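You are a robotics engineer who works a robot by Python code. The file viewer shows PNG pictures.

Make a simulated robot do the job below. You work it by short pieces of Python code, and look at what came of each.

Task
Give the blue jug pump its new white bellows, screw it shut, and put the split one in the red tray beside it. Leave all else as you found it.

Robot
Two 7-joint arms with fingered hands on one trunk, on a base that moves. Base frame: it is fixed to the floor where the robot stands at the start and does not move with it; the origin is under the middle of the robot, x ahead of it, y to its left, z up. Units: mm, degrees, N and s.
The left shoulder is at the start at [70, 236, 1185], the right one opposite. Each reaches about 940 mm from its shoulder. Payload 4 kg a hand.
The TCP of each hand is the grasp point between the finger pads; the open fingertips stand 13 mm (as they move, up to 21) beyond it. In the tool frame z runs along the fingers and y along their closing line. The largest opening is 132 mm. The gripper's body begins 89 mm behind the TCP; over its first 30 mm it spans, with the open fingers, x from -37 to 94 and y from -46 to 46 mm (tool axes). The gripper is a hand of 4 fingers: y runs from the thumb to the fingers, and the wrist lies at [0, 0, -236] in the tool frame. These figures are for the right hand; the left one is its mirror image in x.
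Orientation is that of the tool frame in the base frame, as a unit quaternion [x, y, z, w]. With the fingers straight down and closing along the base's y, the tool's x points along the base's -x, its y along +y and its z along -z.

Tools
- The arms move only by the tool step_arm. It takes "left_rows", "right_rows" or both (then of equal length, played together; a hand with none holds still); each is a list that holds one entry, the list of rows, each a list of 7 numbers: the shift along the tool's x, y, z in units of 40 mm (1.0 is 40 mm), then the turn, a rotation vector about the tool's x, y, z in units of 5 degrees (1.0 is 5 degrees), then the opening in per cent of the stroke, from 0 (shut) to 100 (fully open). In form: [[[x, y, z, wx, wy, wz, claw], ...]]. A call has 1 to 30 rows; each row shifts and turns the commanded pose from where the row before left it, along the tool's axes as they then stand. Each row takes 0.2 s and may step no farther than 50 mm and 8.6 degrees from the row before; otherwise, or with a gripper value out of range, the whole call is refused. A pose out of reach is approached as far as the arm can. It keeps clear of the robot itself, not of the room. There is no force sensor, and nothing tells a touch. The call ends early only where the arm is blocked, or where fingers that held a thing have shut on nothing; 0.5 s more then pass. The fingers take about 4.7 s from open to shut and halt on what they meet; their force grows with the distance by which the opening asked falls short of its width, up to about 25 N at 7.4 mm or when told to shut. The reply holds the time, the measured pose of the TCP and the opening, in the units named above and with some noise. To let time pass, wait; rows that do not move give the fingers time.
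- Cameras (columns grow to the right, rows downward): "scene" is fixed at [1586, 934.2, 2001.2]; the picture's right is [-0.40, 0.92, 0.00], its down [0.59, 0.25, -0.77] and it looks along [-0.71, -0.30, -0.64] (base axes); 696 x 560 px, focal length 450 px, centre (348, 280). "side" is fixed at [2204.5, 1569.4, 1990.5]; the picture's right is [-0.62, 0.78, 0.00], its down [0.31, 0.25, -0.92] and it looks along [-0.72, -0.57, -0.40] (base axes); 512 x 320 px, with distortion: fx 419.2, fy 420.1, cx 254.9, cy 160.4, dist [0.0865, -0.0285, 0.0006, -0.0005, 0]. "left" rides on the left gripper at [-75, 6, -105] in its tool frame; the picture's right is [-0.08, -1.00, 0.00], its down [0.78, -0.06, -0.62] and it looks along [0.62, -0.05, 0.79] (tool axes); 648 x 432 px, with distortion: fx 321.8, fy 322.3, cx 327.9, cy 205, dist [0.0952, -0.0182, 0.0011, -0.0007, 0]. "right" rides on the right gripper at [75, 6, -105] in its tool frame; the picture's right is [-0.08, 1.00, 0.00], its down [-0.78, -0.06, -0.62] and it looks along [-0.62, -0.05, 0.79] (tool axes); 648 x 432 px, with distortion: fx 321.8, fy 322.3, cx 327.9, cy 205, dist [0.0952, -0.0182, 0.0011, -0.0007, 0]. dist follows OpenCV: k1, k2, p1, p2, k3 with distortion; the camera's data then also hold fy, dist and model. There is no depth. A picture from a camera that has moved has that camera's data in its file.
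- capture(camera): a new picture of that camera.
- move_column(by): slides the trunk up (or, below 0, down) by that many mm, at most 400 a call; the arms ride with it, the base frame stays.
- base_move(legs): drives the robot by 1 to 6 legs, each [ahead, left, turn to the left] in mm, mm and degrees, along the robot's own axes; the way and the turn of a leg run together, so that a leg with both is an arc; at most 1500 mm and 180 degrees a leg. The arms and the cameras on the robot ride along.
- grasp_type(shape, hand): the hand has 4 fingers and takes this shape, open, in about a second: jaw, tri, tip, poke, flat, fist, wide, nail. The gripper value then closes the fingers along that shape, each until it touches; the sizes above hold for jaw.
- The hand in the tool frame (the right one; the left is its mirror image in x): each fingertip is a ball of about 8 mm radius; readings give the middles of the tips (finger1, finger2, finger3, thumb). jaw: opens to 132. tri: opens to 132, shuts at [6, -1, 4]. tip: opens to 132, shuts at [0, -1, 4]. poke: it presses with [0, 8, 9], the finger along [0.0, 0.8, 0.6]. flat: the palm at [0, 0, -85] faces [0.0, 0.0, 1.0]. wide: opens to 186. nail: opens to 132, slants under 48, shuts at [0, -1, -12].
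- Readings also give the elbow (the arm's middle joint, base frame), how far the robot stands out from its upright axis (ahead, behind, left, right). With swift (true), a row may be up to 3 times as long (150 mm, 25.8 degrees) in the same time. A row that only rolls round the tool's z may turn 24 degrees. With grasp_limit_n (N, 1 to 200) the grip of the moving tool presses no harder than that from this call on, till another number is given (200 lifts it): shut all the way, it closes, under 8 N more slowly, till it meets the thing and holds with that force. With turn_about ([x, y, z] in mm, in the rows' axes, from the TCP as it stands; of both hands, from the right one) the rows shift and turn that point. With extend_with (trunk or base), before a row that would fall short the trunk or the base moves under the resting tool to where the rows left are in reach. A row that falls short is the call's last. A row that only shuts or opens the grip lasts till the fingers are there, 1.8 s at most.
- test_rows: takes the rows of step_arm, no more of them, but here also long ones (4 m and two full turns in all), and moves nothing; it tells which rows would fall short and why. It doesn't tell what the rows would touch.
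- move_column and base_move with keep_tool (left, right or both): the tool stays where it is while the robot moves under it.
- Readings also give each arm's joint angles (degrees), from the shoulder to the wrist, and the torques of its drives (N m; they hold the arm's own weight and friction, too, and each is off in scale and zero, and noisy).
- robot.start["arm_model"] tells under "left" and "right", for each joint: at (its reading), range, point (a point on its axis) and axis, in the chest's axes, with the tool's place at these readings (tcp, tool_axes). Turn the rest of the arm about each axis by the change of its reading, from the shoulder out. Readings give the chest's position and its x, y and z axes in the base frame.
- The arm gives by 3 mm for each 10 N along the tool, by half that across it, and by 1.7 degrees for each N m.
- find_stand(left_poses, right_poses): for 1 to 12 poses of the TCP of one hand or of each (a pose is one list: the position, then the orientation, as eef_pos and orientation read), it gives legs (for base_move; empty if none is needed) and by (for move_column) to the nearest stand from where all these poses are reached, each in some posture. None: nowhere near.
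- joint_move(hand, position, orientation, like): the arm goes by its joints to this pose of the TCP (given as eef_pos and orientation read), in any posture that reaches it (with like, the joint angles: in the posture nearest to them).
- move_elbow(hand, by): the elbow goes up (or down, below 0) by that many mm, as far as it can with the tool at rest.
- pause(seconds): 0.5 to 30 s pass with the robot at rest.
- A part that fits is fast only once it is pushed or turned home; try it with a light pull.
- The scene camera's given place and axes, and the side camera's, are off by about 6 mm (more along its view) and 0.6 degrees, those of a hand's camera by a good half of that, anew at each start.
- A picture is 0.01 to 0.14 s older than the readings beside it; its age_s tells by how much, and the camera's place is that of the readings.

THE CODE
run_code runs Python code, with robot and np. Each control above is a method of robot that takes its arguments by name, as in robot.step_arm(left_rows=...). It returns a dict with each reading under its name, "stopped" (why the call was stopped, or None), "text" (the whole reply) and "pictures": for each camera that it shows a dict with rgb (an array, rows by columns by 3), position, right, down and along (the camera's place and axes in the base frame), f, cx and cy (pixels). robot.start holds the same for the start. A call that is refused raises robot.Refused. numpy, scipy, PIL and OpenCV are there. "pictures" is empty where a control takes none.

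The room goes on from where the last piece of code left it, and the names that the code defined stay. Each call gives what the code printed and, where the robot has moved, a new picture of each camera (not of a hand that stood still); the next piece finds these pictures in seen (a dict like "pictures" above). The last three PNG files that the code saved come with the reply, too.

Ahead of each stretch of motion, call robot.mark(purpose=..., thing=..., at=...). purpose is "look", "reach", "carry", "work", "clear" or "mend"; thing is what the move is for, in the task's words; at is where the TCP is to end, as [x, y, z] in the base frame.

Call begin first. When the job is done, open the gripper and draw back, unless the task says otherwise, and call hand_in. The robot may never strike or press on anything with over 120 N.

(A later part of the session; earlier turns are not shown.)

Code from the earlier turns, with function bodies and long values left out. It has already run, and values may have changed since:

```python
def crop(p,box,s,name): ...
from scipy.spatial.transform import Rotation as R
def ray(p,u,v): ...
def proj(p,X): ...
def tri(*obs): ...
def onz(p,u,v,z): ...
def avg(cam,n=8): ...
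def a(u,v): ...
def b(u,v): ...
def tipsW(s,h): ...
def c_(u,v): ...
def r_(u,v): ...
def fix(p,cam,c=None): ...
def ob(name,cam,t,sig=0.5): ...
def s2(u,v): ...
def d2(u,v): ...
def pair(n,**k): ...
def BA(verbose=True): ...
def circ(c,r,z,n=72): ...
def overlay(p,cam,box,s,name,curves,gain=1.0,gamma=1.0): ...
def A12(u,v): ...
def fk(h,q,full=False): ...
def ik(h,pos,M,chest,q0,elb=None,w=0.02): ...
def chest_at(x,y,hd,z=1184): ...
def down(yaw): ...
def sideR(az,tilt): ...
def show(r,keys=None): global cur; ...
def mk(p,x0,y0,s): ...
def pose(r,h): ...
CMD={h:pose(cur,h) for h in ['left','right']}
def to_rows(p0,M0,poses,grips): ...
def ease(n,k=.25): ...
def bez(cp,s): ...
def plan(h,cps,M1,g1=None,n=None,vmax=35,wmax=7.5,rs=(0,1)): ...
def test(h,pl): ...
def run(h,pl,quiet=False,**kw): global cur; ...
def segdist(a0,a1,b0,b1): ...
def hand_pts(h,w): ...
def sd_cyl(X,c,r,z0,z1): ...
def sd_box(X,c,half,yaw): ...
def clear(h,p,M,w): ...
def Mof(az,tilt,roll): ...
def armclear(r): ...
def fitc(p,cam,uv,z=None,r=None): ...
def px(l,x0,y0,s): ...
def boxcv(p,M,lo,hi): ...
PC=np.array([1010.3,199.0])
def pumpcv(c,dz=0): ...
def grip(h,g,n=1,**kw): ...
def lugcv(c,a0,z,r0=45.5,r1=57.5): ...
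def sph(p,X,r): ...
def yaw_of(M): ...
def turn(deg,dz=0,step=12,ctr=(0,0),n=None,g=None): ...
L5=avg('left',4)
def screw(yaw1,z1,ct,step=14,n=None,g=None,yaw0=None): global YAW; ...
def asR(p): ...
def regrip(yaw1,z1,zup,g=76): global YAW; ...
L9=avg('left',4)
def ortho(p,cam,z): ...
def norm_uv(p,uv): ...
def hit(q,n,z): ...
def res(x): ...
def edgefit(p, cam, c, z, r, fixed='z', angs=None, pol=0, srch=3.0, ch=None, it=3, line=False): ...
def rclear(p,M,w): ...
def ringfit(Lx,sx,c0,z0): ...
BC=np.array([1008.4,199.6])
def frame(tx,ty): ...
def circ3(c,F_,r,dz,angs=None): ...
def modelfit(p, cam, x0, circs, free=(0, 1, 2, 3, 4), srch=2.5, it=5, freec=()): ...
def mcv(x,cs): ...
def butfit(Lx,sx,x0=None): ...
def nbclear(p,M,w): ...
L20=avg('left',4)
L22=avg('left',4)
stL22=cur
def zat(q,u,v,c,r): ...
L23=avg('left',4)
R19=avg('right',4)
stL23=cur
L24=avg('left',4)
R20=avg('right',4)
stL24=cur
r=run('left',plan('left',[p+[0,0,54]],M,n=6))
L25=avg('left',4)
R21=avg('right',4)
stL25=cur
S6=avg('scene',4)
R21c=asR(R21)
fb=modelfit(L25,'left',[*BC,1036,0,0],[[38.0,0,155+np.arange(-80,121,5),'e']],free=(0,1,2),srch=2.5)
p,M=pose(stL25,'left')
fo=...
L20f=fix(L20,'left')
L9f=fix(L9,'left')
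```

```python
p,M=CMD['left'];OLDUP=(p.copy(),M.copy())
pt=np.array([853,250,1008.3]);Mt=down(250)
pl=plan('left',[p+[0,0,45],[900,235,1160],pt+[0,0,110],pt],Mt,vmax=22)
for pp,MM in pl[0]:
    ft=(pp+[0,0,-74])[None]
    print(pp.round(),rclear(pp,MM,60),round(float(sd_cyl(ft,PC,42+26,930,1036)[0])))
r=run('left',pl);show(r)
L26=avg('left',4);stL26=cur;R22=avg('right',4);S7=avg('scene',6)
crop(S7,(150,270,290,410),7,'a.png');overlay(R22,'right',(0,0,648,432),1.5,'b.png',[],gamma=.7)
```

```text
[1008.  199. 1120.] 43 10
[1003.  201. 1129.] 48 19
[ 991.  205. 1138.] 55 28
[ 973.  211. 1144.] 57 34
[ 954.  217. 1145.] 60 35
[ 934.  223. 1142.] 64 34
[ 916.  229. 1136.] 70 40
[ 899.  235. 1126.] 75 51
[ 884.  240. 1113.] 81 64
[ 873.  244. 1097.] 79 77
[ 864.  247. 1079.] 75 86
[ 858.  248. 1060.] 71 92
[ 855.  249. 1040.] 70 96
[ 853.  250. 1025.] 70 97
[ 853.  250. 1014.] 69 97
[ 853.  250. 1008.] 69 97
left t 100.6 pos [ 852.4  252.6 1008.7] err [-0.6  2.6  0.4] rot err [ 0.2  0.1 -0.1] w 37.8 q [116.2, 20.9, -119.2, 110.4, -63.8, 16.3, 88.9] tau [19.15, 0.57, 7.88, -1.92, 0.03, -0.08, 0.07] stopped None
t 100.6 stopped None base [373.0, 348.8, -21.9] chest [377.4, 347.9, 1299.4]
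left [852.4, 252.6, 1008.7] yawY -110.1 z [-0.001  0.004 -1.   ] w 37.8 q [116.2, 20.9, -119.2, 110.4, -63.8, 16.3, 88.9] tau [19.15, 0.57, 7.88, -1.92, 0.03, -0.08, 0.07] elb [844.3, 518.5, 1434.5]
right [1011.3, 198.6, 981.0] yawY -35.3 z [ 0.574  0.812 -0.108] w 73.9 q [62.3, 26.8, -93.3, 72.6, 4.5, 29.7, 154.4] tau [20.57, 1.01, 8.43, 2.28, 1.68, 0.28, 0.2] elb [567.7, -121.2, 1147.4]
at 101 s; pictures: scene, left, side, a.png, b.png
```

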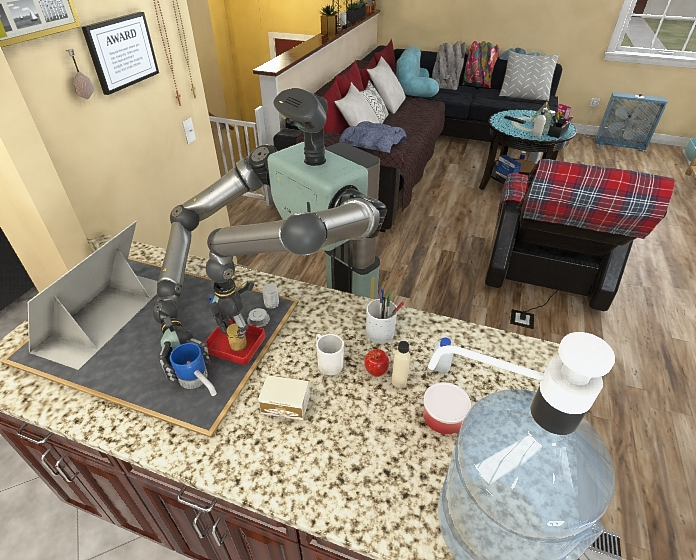

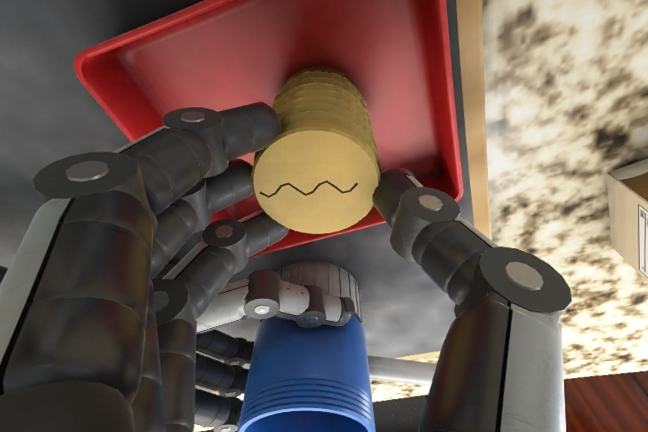

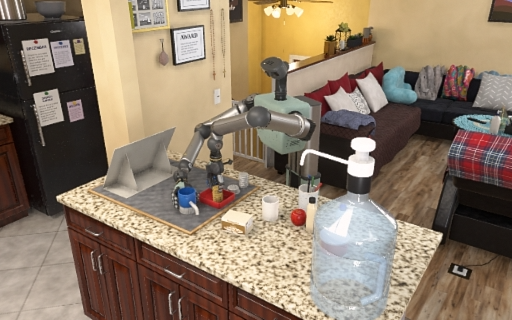

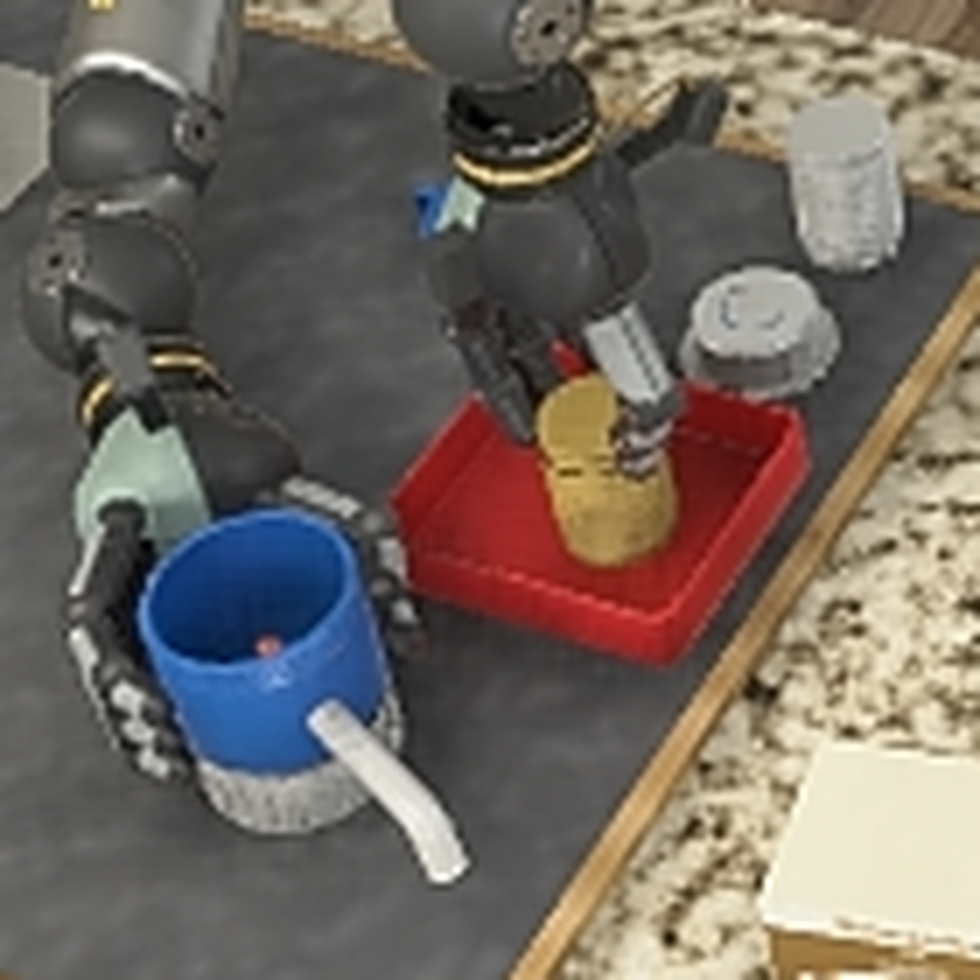

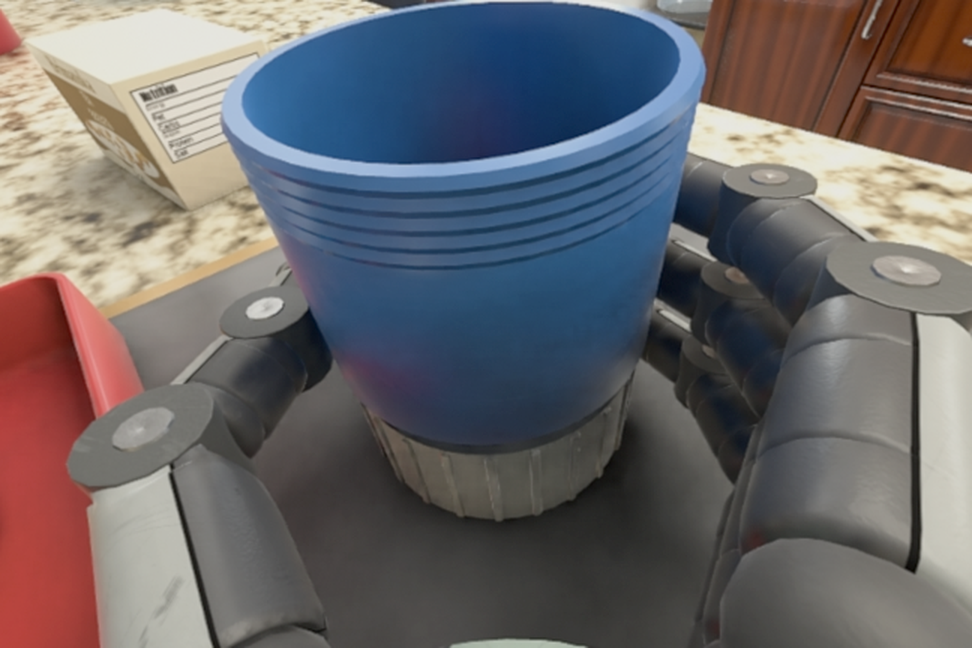

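```python
Sf=fix(S7,'scene');print('valve',[onz(Sf,150+267/7-.5,270+645/7-.5,z) for z in(985,990,995)],'rim ctr',onz(Sf,150+249/7-.5,270+587/7-.5,1036))
fn=modelfit(L20,'left',[643,246,1003.5,0,0],[[24.5,0,345+np.arange(-45,46,3),'e']],free=(0,1),srch=7,it=8);print('new',fn)
NB=fn[0][:2] if np.linalg.norm(fn[0][:2]-[643,246])<8 else np.array([643,246.])
p,M=CMD['left'];p=p-[0,0,1.5]
robot.mark(purpose='clear',thing='split bellows',at=(p+[0,0,40]).round().tolist())
r=run('left',([(p,M)]*2,[0,54]))
L27=avg('left',3);stL27=cur
crop(L27,(0,0,648,432),1,'b.png')
Mn=down(250);pn=np.r_[NB,1032]+[1,.5,0]
pl=plan('left',[p+[0,0,75],pn+[0,0,55],pn],Mn,vmax=28)
tx=robot.test_rows(left_rows=[to_rows(*CMD['left'],*pl)])['text'];print(tx)
print([pp.round().tolist() for pp,_ in pl[0]])
```

```text
valve [array([997.8, 187. , 985. ]), array([1000.7,  190.7,  990. ]), array([1003.6,  194.4,  995. ])] rim ctr [1006.5  199.2 1036. ]
new (array([ 641.22,  246.58, 1003.5 ,    0.  ,    0.  ]), [(24.5, 0.0)], 0.07)
left t 102.5 pos [ 851.7  250.4 1008.7] err [-1.3  0.4  1.9] rot err [ 0.1 -0.  -0.1] w 72.2 q [116.1, 20.8, -119.2, 110.2, -63.8, 16.3, 88.9] tau [18.93, 0.07, 8.01, -2.37, 0.02, 0.03, 0.1] stopped None
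every row is in reach
left fingertips at the last pose, as now bent (base frame): [[605.0, 213.0, 1028.0], [626.0, 205.0, 1028.0], [648.0, 198.0, 1028.0], [657.0, 290.0, 1029.0]]
[[852.0, 250.0, 1015.0], [845.0, 250.0, 1030.0], [827.0, 250.0, 1046.0], [804.0, 249.0, 1057.0], [779.0, 249.0, 1064.0], [754.0, 249.0, 1068.0], [728.0, 248.0, 1069.0], [702.0, 248.0, 1067.0], [677.0, 248.0, 1062.0], [655.0, 247.0, 1052.0], [644.0, 247.0, 1040.0], [642.0, 247.0, 1032.0]]
at 103 s; pictures: scene, left, side, b.png
```

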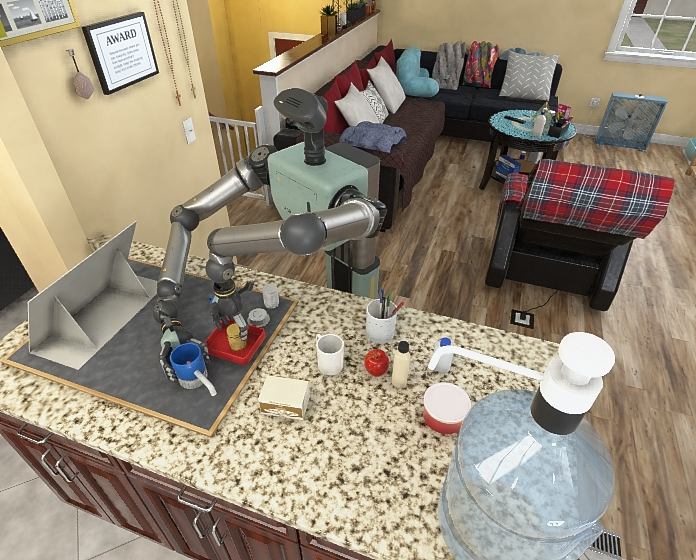

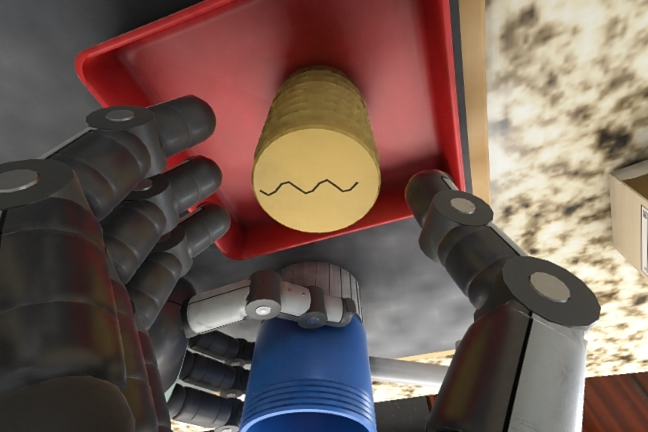

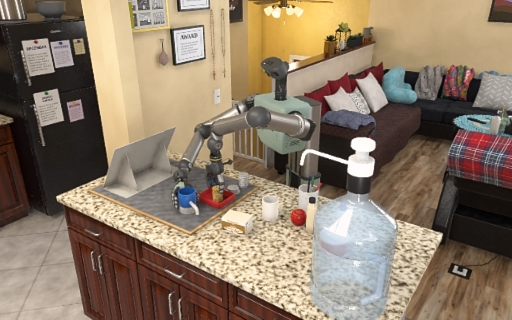

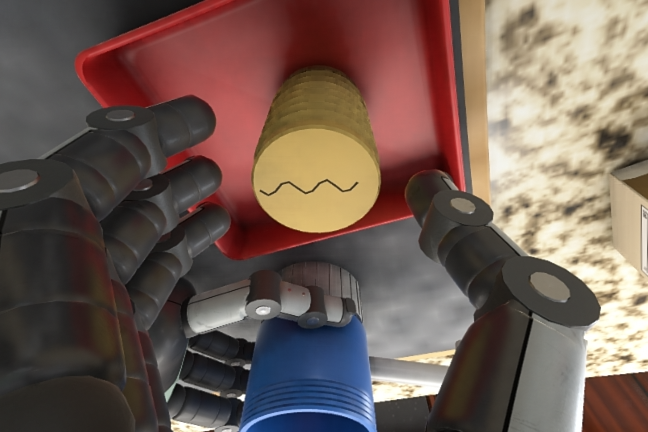

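```python
robot.mark(purpose='reach',thing='new white bellows',at=[641,247,1001])
r=run('left',(pl[0],[54]*4+[50]*(len(pl[0])-4)))
L28=avg('left',4);stL28=cur
def topfit(Lx,sx,c,z,r_=24.8,angs=None):
    p,M=pose(sx,'left');cd=yaw_of(M)-90
    f=modelfit(Lx,'left',[*c[:2],z,0,0],[[r_,0,cd+(np.arange(80,281,5) if angs is None else angs),'e']],free=(0,1,2),srch=4,it=7);return f,(M.T@(f[0][:3]-p)).round(1)
print('old seated',topfit(L22,stL22,[1007,199],1051));print('old tray',topfit(L27,stL27,[852,250],1007))
fn=topfit(L28,stL28,NB,1003);print('new',fn)
overlay(L28,'left',(220,20,420,220),5,'a.png',mcv(fn[0][0],[(24.8,0),(24.8,-71),(26,-60)]))
```

```text
left t 106.1 pos [ 642.6  246.  1033.8] err [ 0.4 -1.1  1.8] rot err [ 0.1 -0.  -0.1] w 65.8 q [118.9, 7.6, -102.4, 135.8, -63.7, 14.1, 130.3] tau [14.49, 2.53, 6.66, -2.28, 0.02, 0.03, 0.05] stopped None
old seated ((array([1007.51,  198.66, 1051.2 ,    0.  ,    0.  ]), [(24.8, 0.0)], 0.07), array([ 1.7,  0.3, 29.2]))
old tray ((array([ 851.23,  251.53, 1007.57,    0.  ,    0.  ]), [(24.8, 0.0)], 0.1), array([-0.8, -0.9,  1.1]))
new ((array([ 639.49,  247.95, 1004.87,    0.  ,    0.  ]), [(24.8, 0.0)], 0.06), array([-3.6, -0.7, 28.9]))
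at 106 s; pictures: scene, left, side, a.png
```

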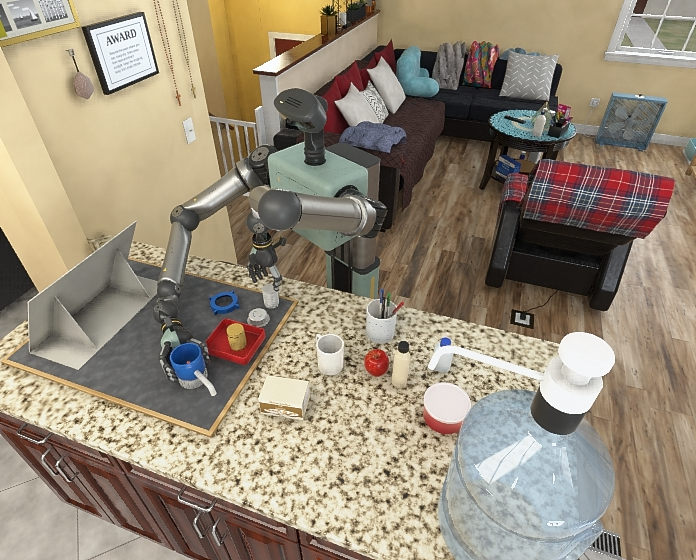

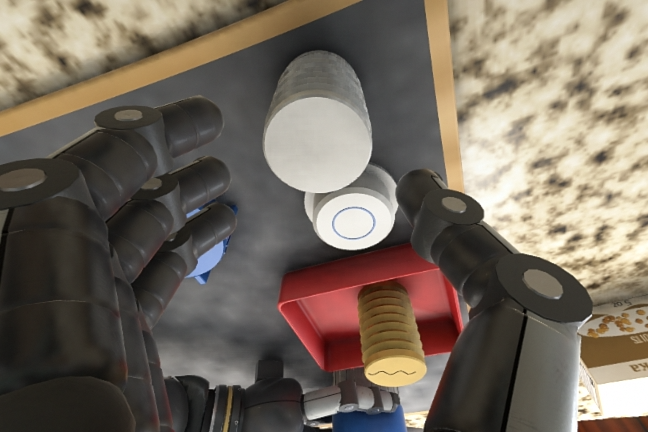

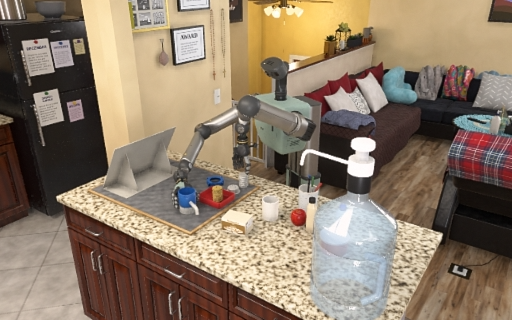

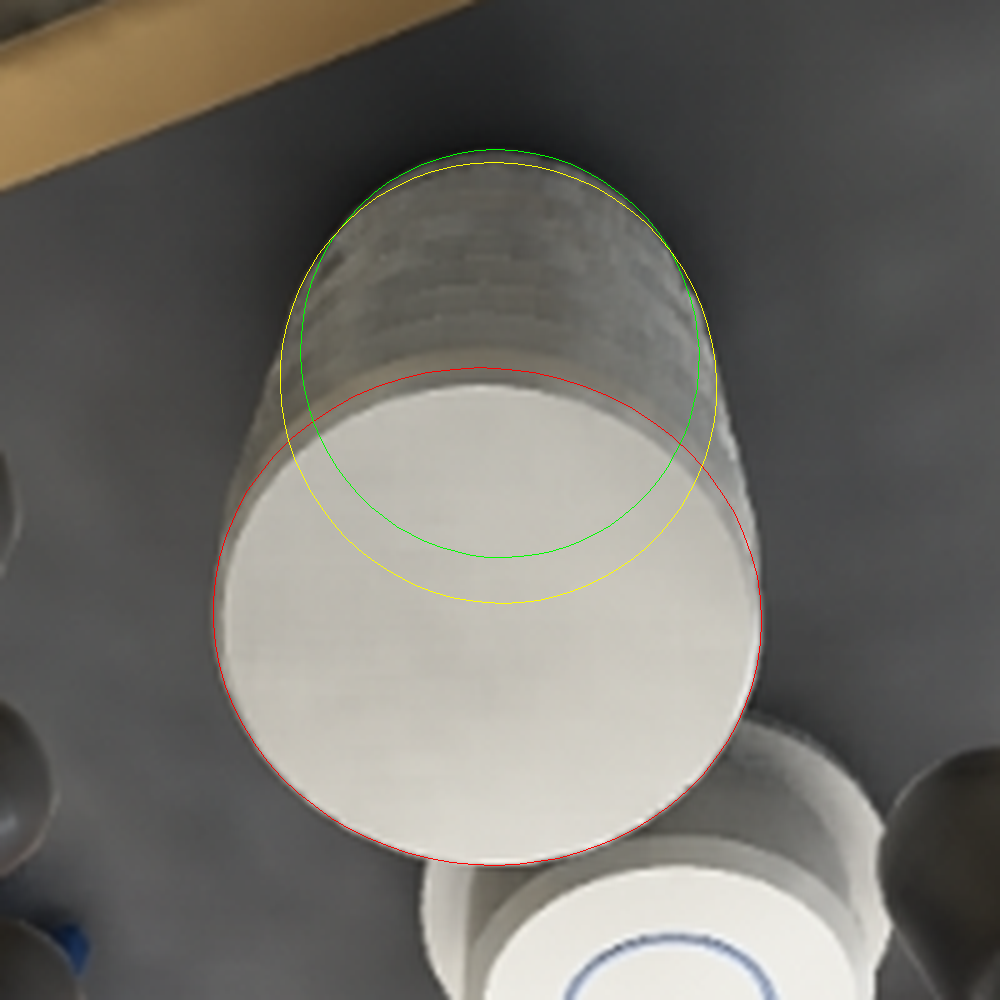

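```python
p,M=CMD['left'];pg=p+M@[-3.4,-0.7,30.8]
r=run('left',plan('left',[pg],M,g1=48,n=4))
L29=avg('left',3);stL29=cur;print(topfit(L29,stL29,[639.5,248],1005))
r=grip('left',0);print(r['left_fingertips'])
L30=avg('left',4);stL30=cur
print(topfit(L30,stL30,[639.5,248],1005,angs=np.r_[110:250:5,265:285:4]))
crop(np.hstack([x['rgb'][20:260,220:420] for x in (L23,L29,L30)]),(0,0,600,240),2.3,'c.png')
```

```text
left t 107.3 pos [ 639.9  249.8 1002.9] err [0.6 0.9 1.7] rot err [ 0.2  0.1 -0.1] w 62.9 q [115.1, 5.8, -105.8, 135.7, -63.3, 8.5, 130.4] tau [14.68, 1.9, 7.07, -0.88, 0.08, -0.07, 0.1] stopped None
((array([ 642.44,  247.87, 1002.68,    0.  ,    0.  ]), [(24.8, 0.0)], 0.15), array([3. , 0.9, 0.2]))
left t 109.5 pos [ 639.4  249.5 1002.7] err [0.1 0.6 1.5] rot err [ 0.1 -0.  -0.1] w 39.0 q [115.1, 5.7, -105.8, 135.7, -63.3, 8.4, 130.5] tau [14.63, 1.84, 7.03, -1.05, 0.04, 0.06, 0.05] stopped None
[[-23.2, 19.0, 5.0], [0.3, 30.7, 4.9], [23.0, 22.5, 6.0], [-0.8, -30.8, 2.8]]
((array([ 643.1 ,  247.73, 1002.36,    0.  ,    0.  ]), [(24.8, 0.0)], 0.11), array([4.1, 0.4, 0.3]))
at 110 s; pictures: scene, left, side, c.png
```

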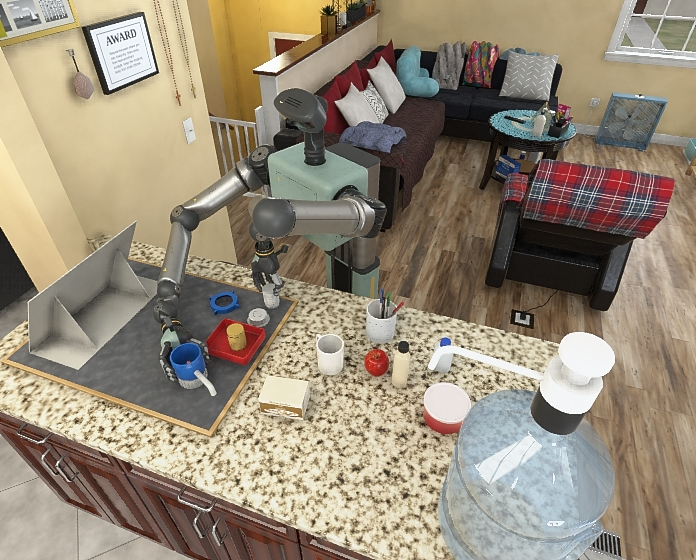

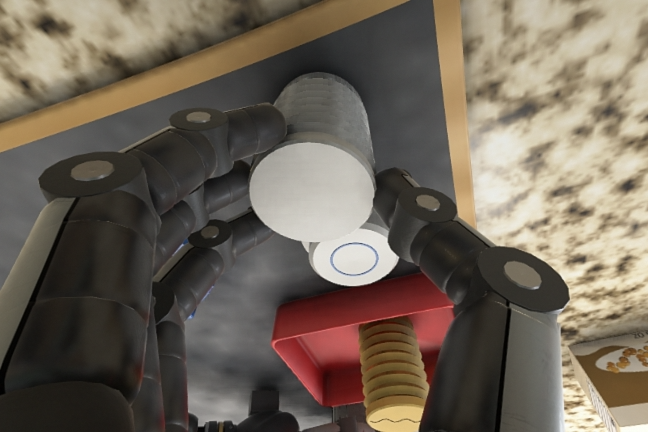

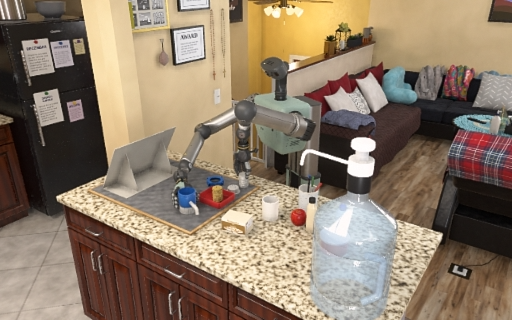

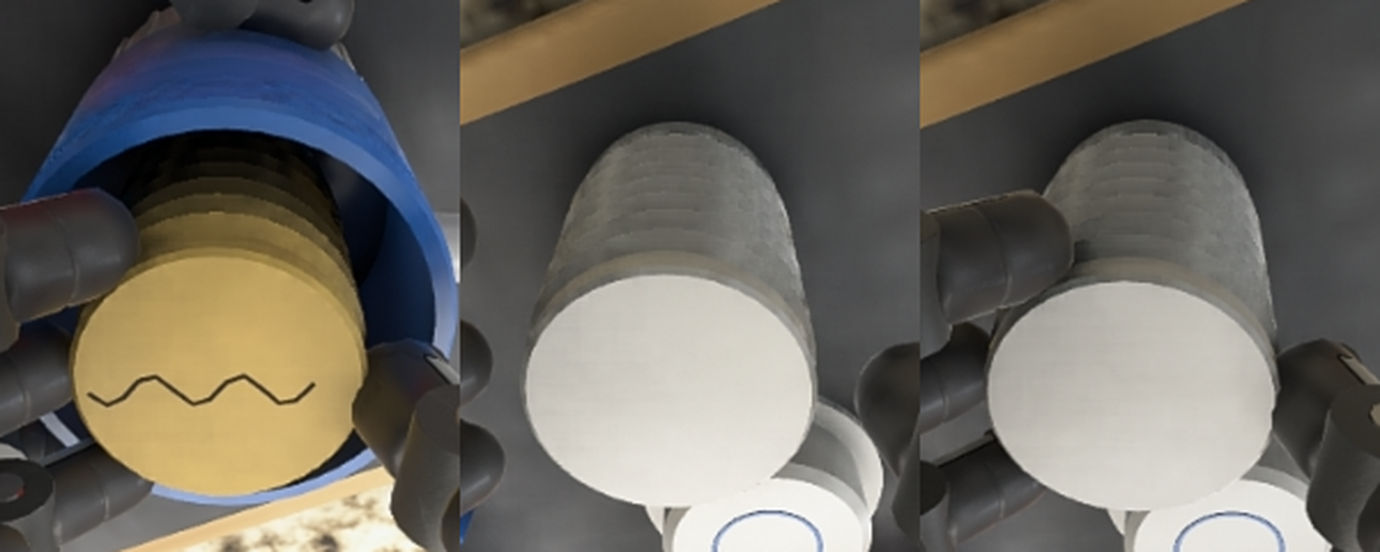

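```python
robot.mark(purpose='carry',thing='new white bellows, into the pump',at=[1007,200,1049])
p,M=CMD['left'];Mi=down(245);pi_=np.array([1008.3,199.3,1112.5])-Mi@[1.5,.5,0]
pl=plan('left',[p+[0,0,160],[830,235,1175],pi_+[0,0,55],pi_],Mi,vmax=26,rs=(.1,.9))
print([(int(pp[0]),int(pp[2]-70),rclear(pp,MM,50)) for pp,MM in pl[0]])
r=run('left',pl);print(r['left_fingertips'])
L31=avg('left',5);R23=avg('right',5);stL31=cur
R23c=asR(R23)
for rr in [24,25]:
    print(rr,'new',modelfit(R23c,'right',[1009.3,199,1041,0,0],[[rr,0,235+np.arange(-70,71,4),'e']],free=(0,1,2),srch=6,it=8))
overlay(R23,'right',(100,0,520,220),3,'b.png',[],gamma=.8)
crop(np.hstack([x['rgb'][10:250,225:415] for x in (L25,L31)]),(0,0,380,240),3.6,'c.png')
```

```text
[(639, 937, 211), (640, 947, 211), (642, 961, 210), (647, 979, 209), (656, 1000, 207), (671, 1020, 206), (690, 1037, 203), (710, 1051, 200), (733, 1062, 190), (756, 1070, 176), (780, 1077, 162), (804, 1081, 150), (828, 1085, 133), (853, 1087, 116), (878, 1087, 99), (902, 1086, 85), (927, 1084, 72), (951, 1080, 64), (973, 1074, 59), (990, 1066, 56), (1001, 1057, 51), (1006, 1048, 46), (1007, 1042, 43)]
left t 115.1 pos [1005.4  200.2 1113.5] err [-1.8 -0.2  1. ] rot err [ 0.  -0.4  0.2] w 38.4 q [122.1, 5.2, -131.2, 67.7, -67.2, 43.0, 56.7] tau [22.8, 1.87, 5.53, -5.18, -0.07, -0.08, 0.09] stopped None
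[[-23.2, 19.0, 5.0], [0.3, 30.7, 4.9], [23.0, 22.5, 6.0], [-0.8, -30.8, 2.8]]
24 new (array([1008.13,  197.3 , 1041.85,    0.  ,    0.  ]), [(24.0, 0.0)], 0.11)
25 new (array([1010.18,  200.76, 1040.84,    0.  ,    0.  ]), [(25.0, 0.0)], 0.12)
at 115 s; pictures: scene, left, side, b.png, c.png
```

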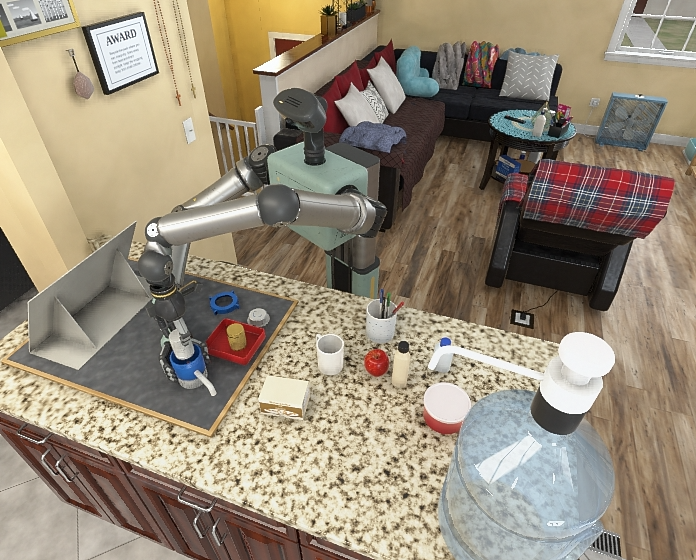

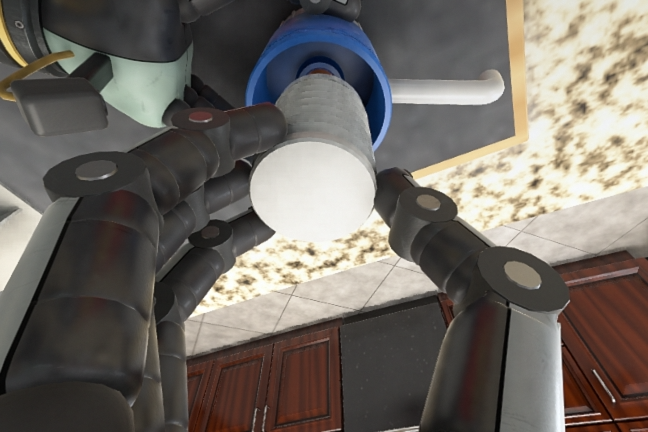

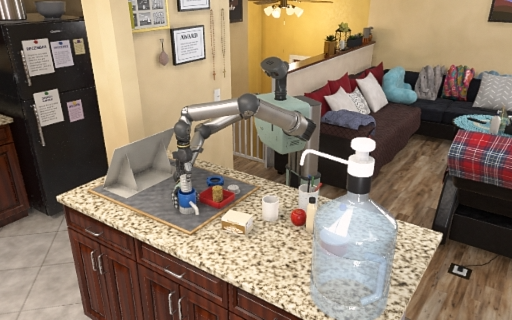

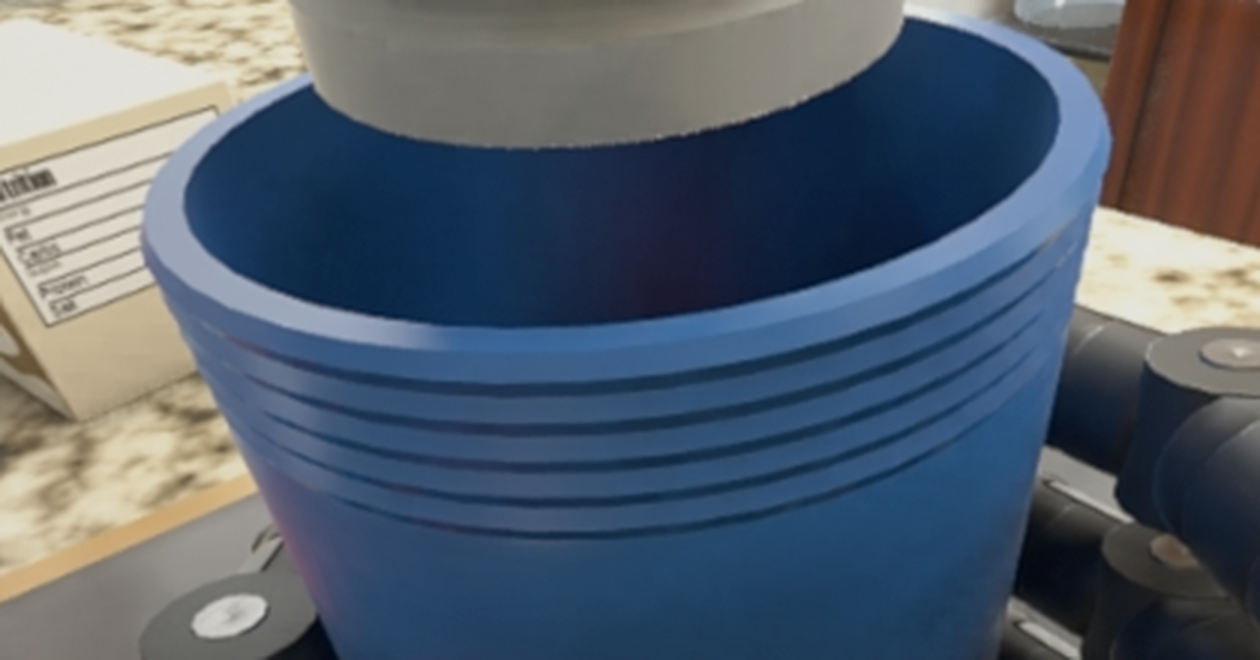

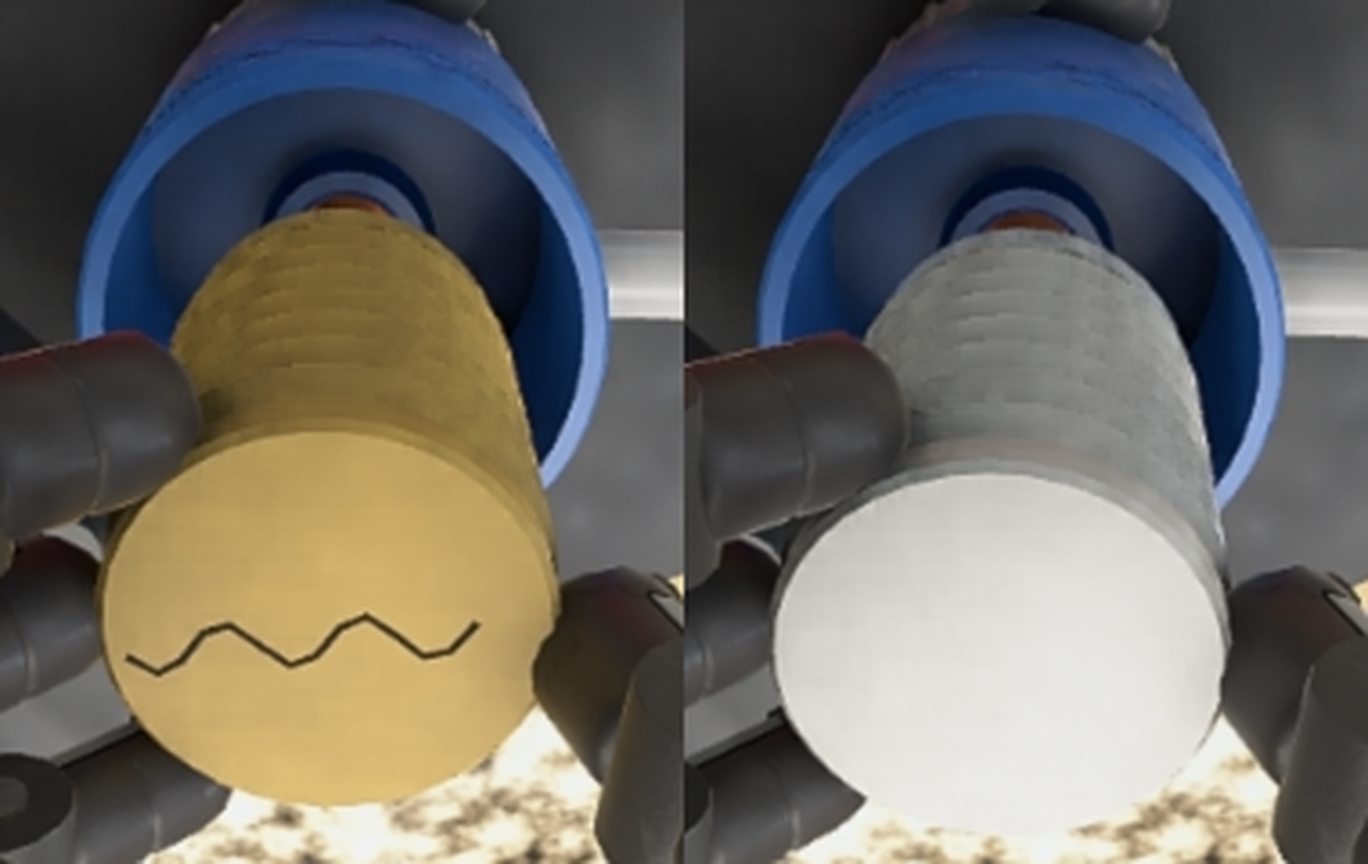

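```python
def belfit(Lx,sx,x0,model,**k):
    cd=yaw_of(pose(sx,'left')[1])-90
    return modelfit(Lx,'left',x0,[[*model[0],cd+np.r_[-80:75:5,110:275:5],'e'],[*model[1],cd+np.arange(-30,31,3),'e'],[*model[2],cd+np.r_[-66:-44:2,45:70:2],'e']],**k)
c29=belfit(L29,stL29,[641.5,248,1004.5,0,0],[(23.6,0),(24.7,-72),(26,-60)],free=(0,1,2),freec=[(0,0),(2,0)],srch=2.5,it=7);print(c29)
c28=belfit(L28,stL28,[640,248,1005,0,0],c29[1],srch=2.5,it=7);print(c28)
BLM=c29[1]
for Lx,sx,d0 in [(L25,stL25,[0,0,0]),(L31,stL31,[2.5,1.2,-2])]:
    p,M=pose(sx,'left')
    f=belfit(Lx,sx,[*(p+M@d0),0,0],BLM,srch=3,it=8)
    rim=modelfit(Lx,'left',[*BC,1036,0,0],[[38.0,0,155+np.arange(-80,121,5),'e']],free=(0,1,2),srch=2.5)[0]
    foot=f[0][:3]+frame(*f[0][3:5])@[0,0,-72]
    print(f,'top in tool',(M.T@(f[0][:3]-p)).round(1),'top-rim',(M.T@(f[0][:3]-rim[:3])).round(1),'foot-rim (tool)',(M.T@(foot-rim[:3])).round(1),(foot-rim[:3]).round(1),rim)
    sp=modelfit(Lx,'left',[*rim[:2],rim[2]-58,0,0],[[17.0,0,155+np.arange(-75,76,4),'e']],free=(0,1),freec=[(0,0)],srch=1.8);print(' spigot',sp,sp[0][:3]-rim[:3])
overlay(L31,'left',(225,10,415,250),4.5,'a.png',mcv(f[0],BLM)+mcv(rim,[(38,0)])+mcv(sp[0],sp[1]))
```

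```text
(array([ 640.34,  248.5 , 1005.91,    0.  ,    0.  ]), [(23.86, 0.0), (24.7, -72.0), (25.9, -60.0)], 0.05)
(array([ 6.39470e+02,  2.48000e+02,  1.00643e+03, -1.80000e-01,
        2.00000e-02]), [(23.86, 0.0), (24.7, -72.0), (25.9, -60.0)], 0.08)
(array([ 1.00683e+03,  1.99000e+02,  1.11717e+03,  6.00000e-02,
       -5.60000e-01]), [(23.86, 0.0), (24.7, -72.0), (25.9, -60.0)], 0.08) top in tool [-2.8  0.5 -2.4] top-rim [ -0.8   0.2 -80.1] foot-rim (tool) [ 0.1  0.2 -8.1] [-0.  -0.3  8.1] [1007.56  199.38 1037.09    0.      0.  ]
 spigot (array([1007.9 ,  199.17,  979.09,    0.  ,    0.  ]), [(17.51, 0.0)], 0.09) [  0.34  -0.21 -58.  ]
(array([ 1.00642e+03,  1.98550e+02,  1.11739e+03,  1.53000e+00,
       -5.90000e-01]), [(23.86, 0.0), (24.7, -72.0), (25.9, -60.0)], 0.08) top in tool [ 1.6  1.1 -3.9] top-rim [ -0.3   1.1 -80.3] foot-rim (tool) [-0.9 -0.8 -8.4] [-0.5  1.1  8.3] [1007.68  199.42 1037.07    0.      0.  ]
 spigot (array([1007.83,  199.28,  979.07,    0.  ,    0.  ]), [(17.34, 0.0)], 0.06) [  0.15  -0.14 -58.  ]
at 115 s; pictures: a.png
```

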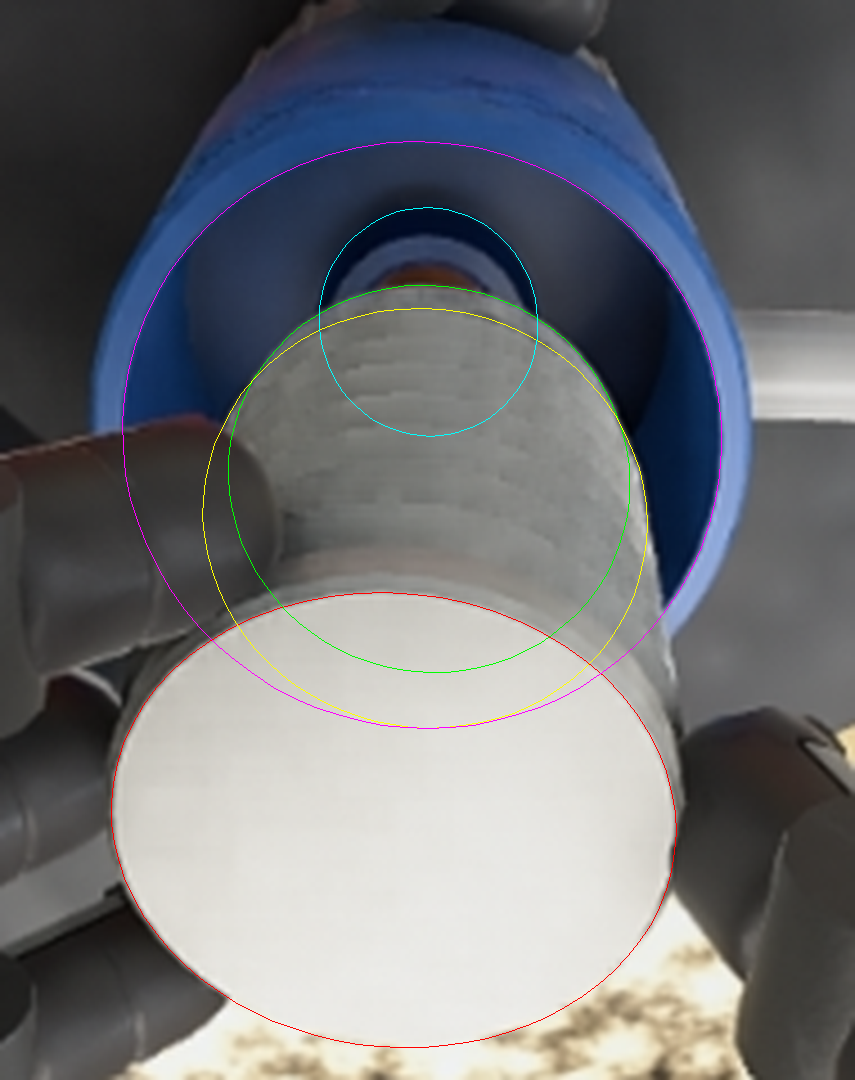

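```python
p,M=CMD['left'];Rc=R.from_rotvec(np.radians([-1.3,.4,0])).as_matrix();M2=Rc@M
ft=np.array([1,-.8,68.]);foot0=p+M@ft+[.5,-1.2,0]
def atdrop(d): return (foot0-[0,0,d]-M2@ft,M2)
r=run('left',([atdrop(d) for d in (5,15,27,38,46,51,55,58,60)],[0]*9));show(r);print(r['left_fingertips'])
L32=avg('left',4);R24=avg('right',4);stL32=cur
overlay(R24,'right',(100,0,520,220),3,'b.png',[],gamma=.8)
crop(np.hstack([x['rgb'][10:250,225:415] for x in (L23,L31,L32)]),(0,0,570,240),2.4,'c.png')
```

```text
left t 117.3 pos [1008.8  198.4 1054.5] err [ 0.7 -2.3  2. ] rot err [ 0.3 -0.2  0.3] w 38.4 q [115.0, 8.4, -127.3, 68.8, -66.0, 35.0, 57.3] tau [22.99, 0.76, 6.5, -4.18, 0.13, 0.09, 0.03] stopped None
t 117.3 stopped None base [373.0, 348.8, -21.9] chest [377.0, 347.3, 1299.6]
left [1008.8, 198.4, 1054.5] yawY -114.7 z [-0.004 -0.018 -1.   ] w 38.4 q [115.0, 8.4, -127.3, 68.8, -66.0, 35.0, 57.3] tau [22.99, 0.76, 6.5, -4.18, 0.13, 0.09, 0.03] elb [835.1, 445.4, 1429.0]
right [1011.3, 198.5, 981.0] yawY -35.3 z [ 0.574  0.812 -0.106] w 73.8 q [62.2, 26.8, -93.3, 72.6, 4.6, 29.7, 154.4] tau [20.7, 1.1, 8.59, 2.29, 1.65, 0.23, 0.23] elb [563.7, -121.9, 1147.3]
[[-23.2, 19.0, 5.0], [0.3, 30.7, 4.9], [23.0, 22.5, 6.0], [-0.8, -30.8, 2.8]]
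at 117 s; pictures: scene, left, side, b.png, c.png
```

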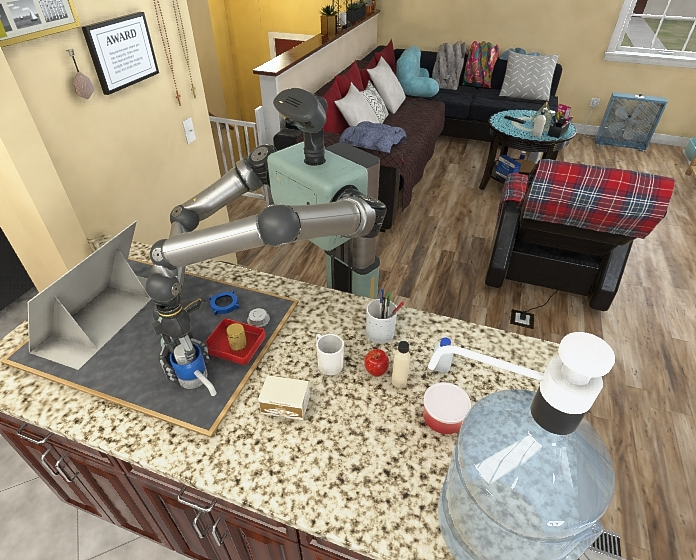

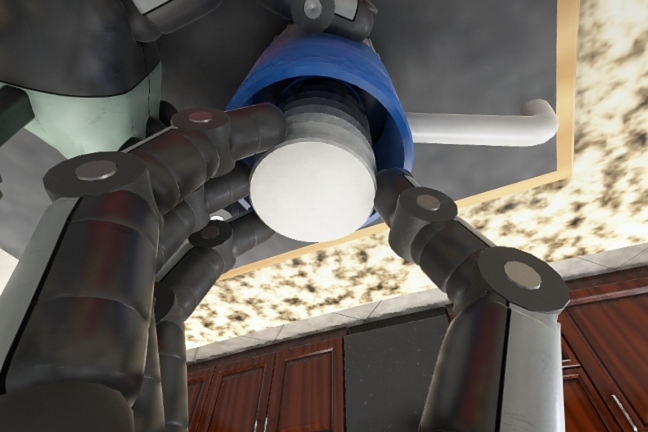

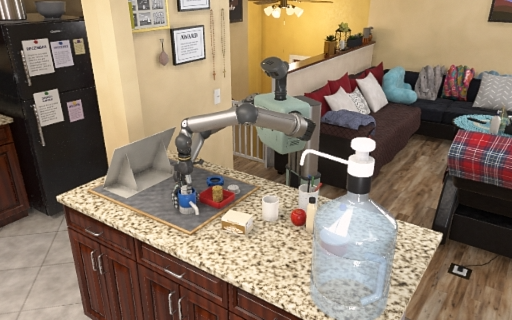

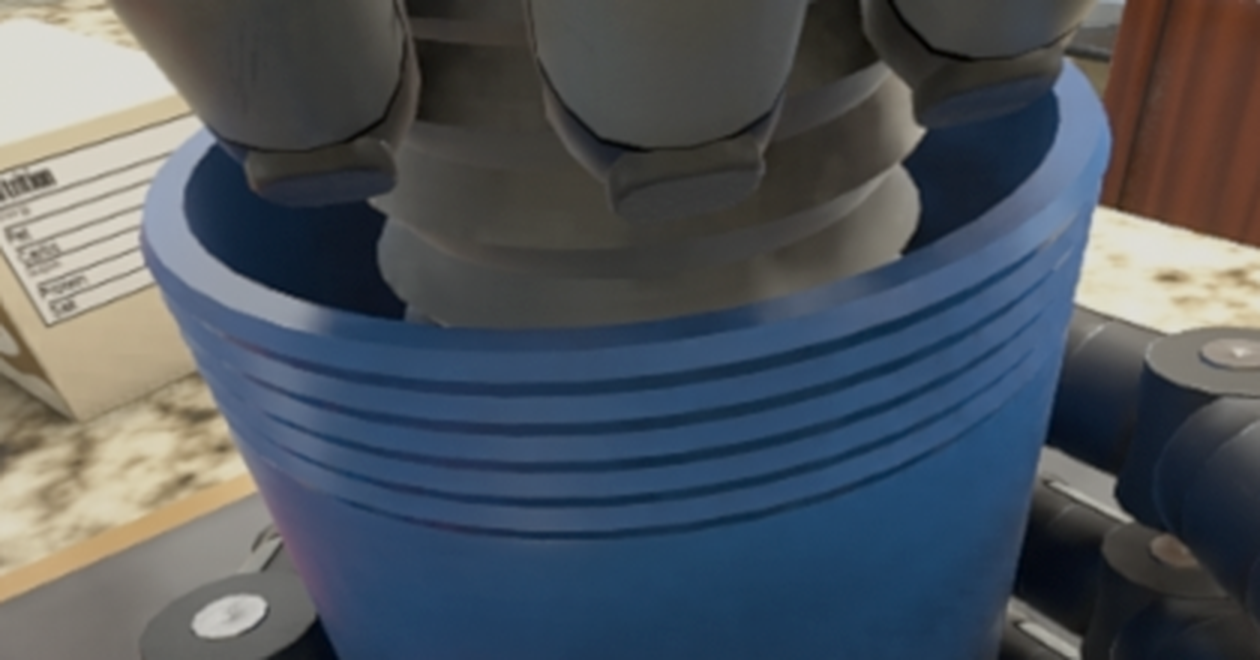

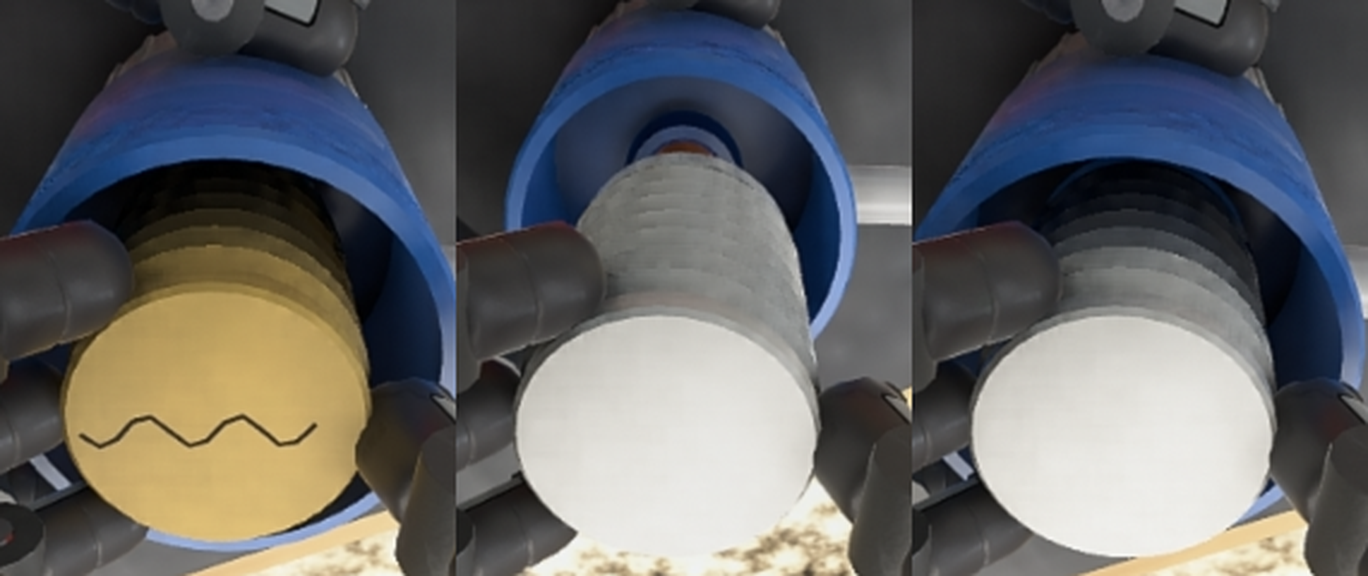

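```python
robot.mark(purpose='work',thing='new white bellows (press home)',at=[1008,200,1046])
r=run('left',([atdrop(d) for d in (62,64,65.5,67)],[0]*4));show(r);print(r['left_fingertips'])
L33=avg('left',4);R25=avg('right',4);stL33=cur
def rel(Lx,sx,z0):
    p,M=pose(sx,'left');cd=yaw_of(M)-90
    rim=modelfit(Lx,'left',[*BC,1036.5,0,0],[[38.0,0,cd+np.arange(-85,45,4),'e'],[23.86,z0-1036.5,cd+np.r_[-80:45:5,110:265:5],'e']],free=(0,1,2),freec=[(1,1)],srch=3.5,it=7)
    return rim
for nm,Lx,sx,z0 in [('old',L22,stL22,1053),('old grip',L23,stL23,1053),('new-4',L32,stL32,1057),('new',L33,stL33,1053)]: print(nm,rel(Lx,sx,z0))
crop(np.vstack([x['rgb'][0:130,130:480] for x in (R19,R25)]),(0,0,350,260),3.6,'b.png')
crop(np.hstack([x['rgb'][10:250,225:415] for x in (L23,L32,L33)]),(0,0,570,240),2.4,'c.png')
```

```text
left t 118.6 pos [1006.5  200.4 1050.1] err [-1.6 -0.3  4.6] rot err [ 0.2 -0.1  0.3] w 39.0 q [114.4, 8.6, -127.1, 69.2, -65.6, 34.2, 57.7] tau [20.2, -0.06, 5.07, -3.56, -0.22, 0.17, 0.03] stopped None
t 118.6 stopped None base [373.0, 348.8, -21.9] chest [376.5, 347.4, 1299.7]
left [1006.5, 200.4, 1050.1] yawY -114.7 z [-0.004 -0.02  -1.   ] w 39.0 q [114.4, 8.6, -127.1, 69.2, -65.6, 34.2, 57.7] tau [20.2, -0.06, 5.07, -3.56, -0.22, 0.17, 0.03] elb [835.9, 444.2, 1425.9]
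right [1011.1, 198.6, 981.0] yawY -35.3 z [ 0.574  0.812 -0.106] w 73.8 q [62.2, 26.8, -93.3, 72.5, 4.6, 29.8, 154.4] tau [21.06, 1.5, 8.7, 2.52, 1.75, 0.24, 0.27] elb [563.7, -121.9, 1147.3]
[[-23.2, 17.8, 5.0], [0.2, 29.8, 4.3], [22.7, 21.6, 4.9], [-0.8, -30.8, 2.8]]
old (array([1007.03,  199.08, 1040.6 ,    0.  ,    0.  ]), [(38.0, 0.0), (23.86, 12.83)], 0.13)
old grip (array([1006.33,  199.48, 1042.43,    0.  ,    0.  ]), [(38.0, 0.0), (23.86, 12.52)], 0.16)
new-4 (array([1008.85,  199.59, 1035.77,    0.  ,    0.  ]), [(38.0, 0.0), (23.86, 23.46)], 0.13)
new (array([1007.8 ,  199.14, 1036.87,    0.  ,    0.  ]), [(38.0, 0.0), (23.86, 17.42)], 0.07)
at 119 s; pictures: scene, left, side, b.png, c.png
```

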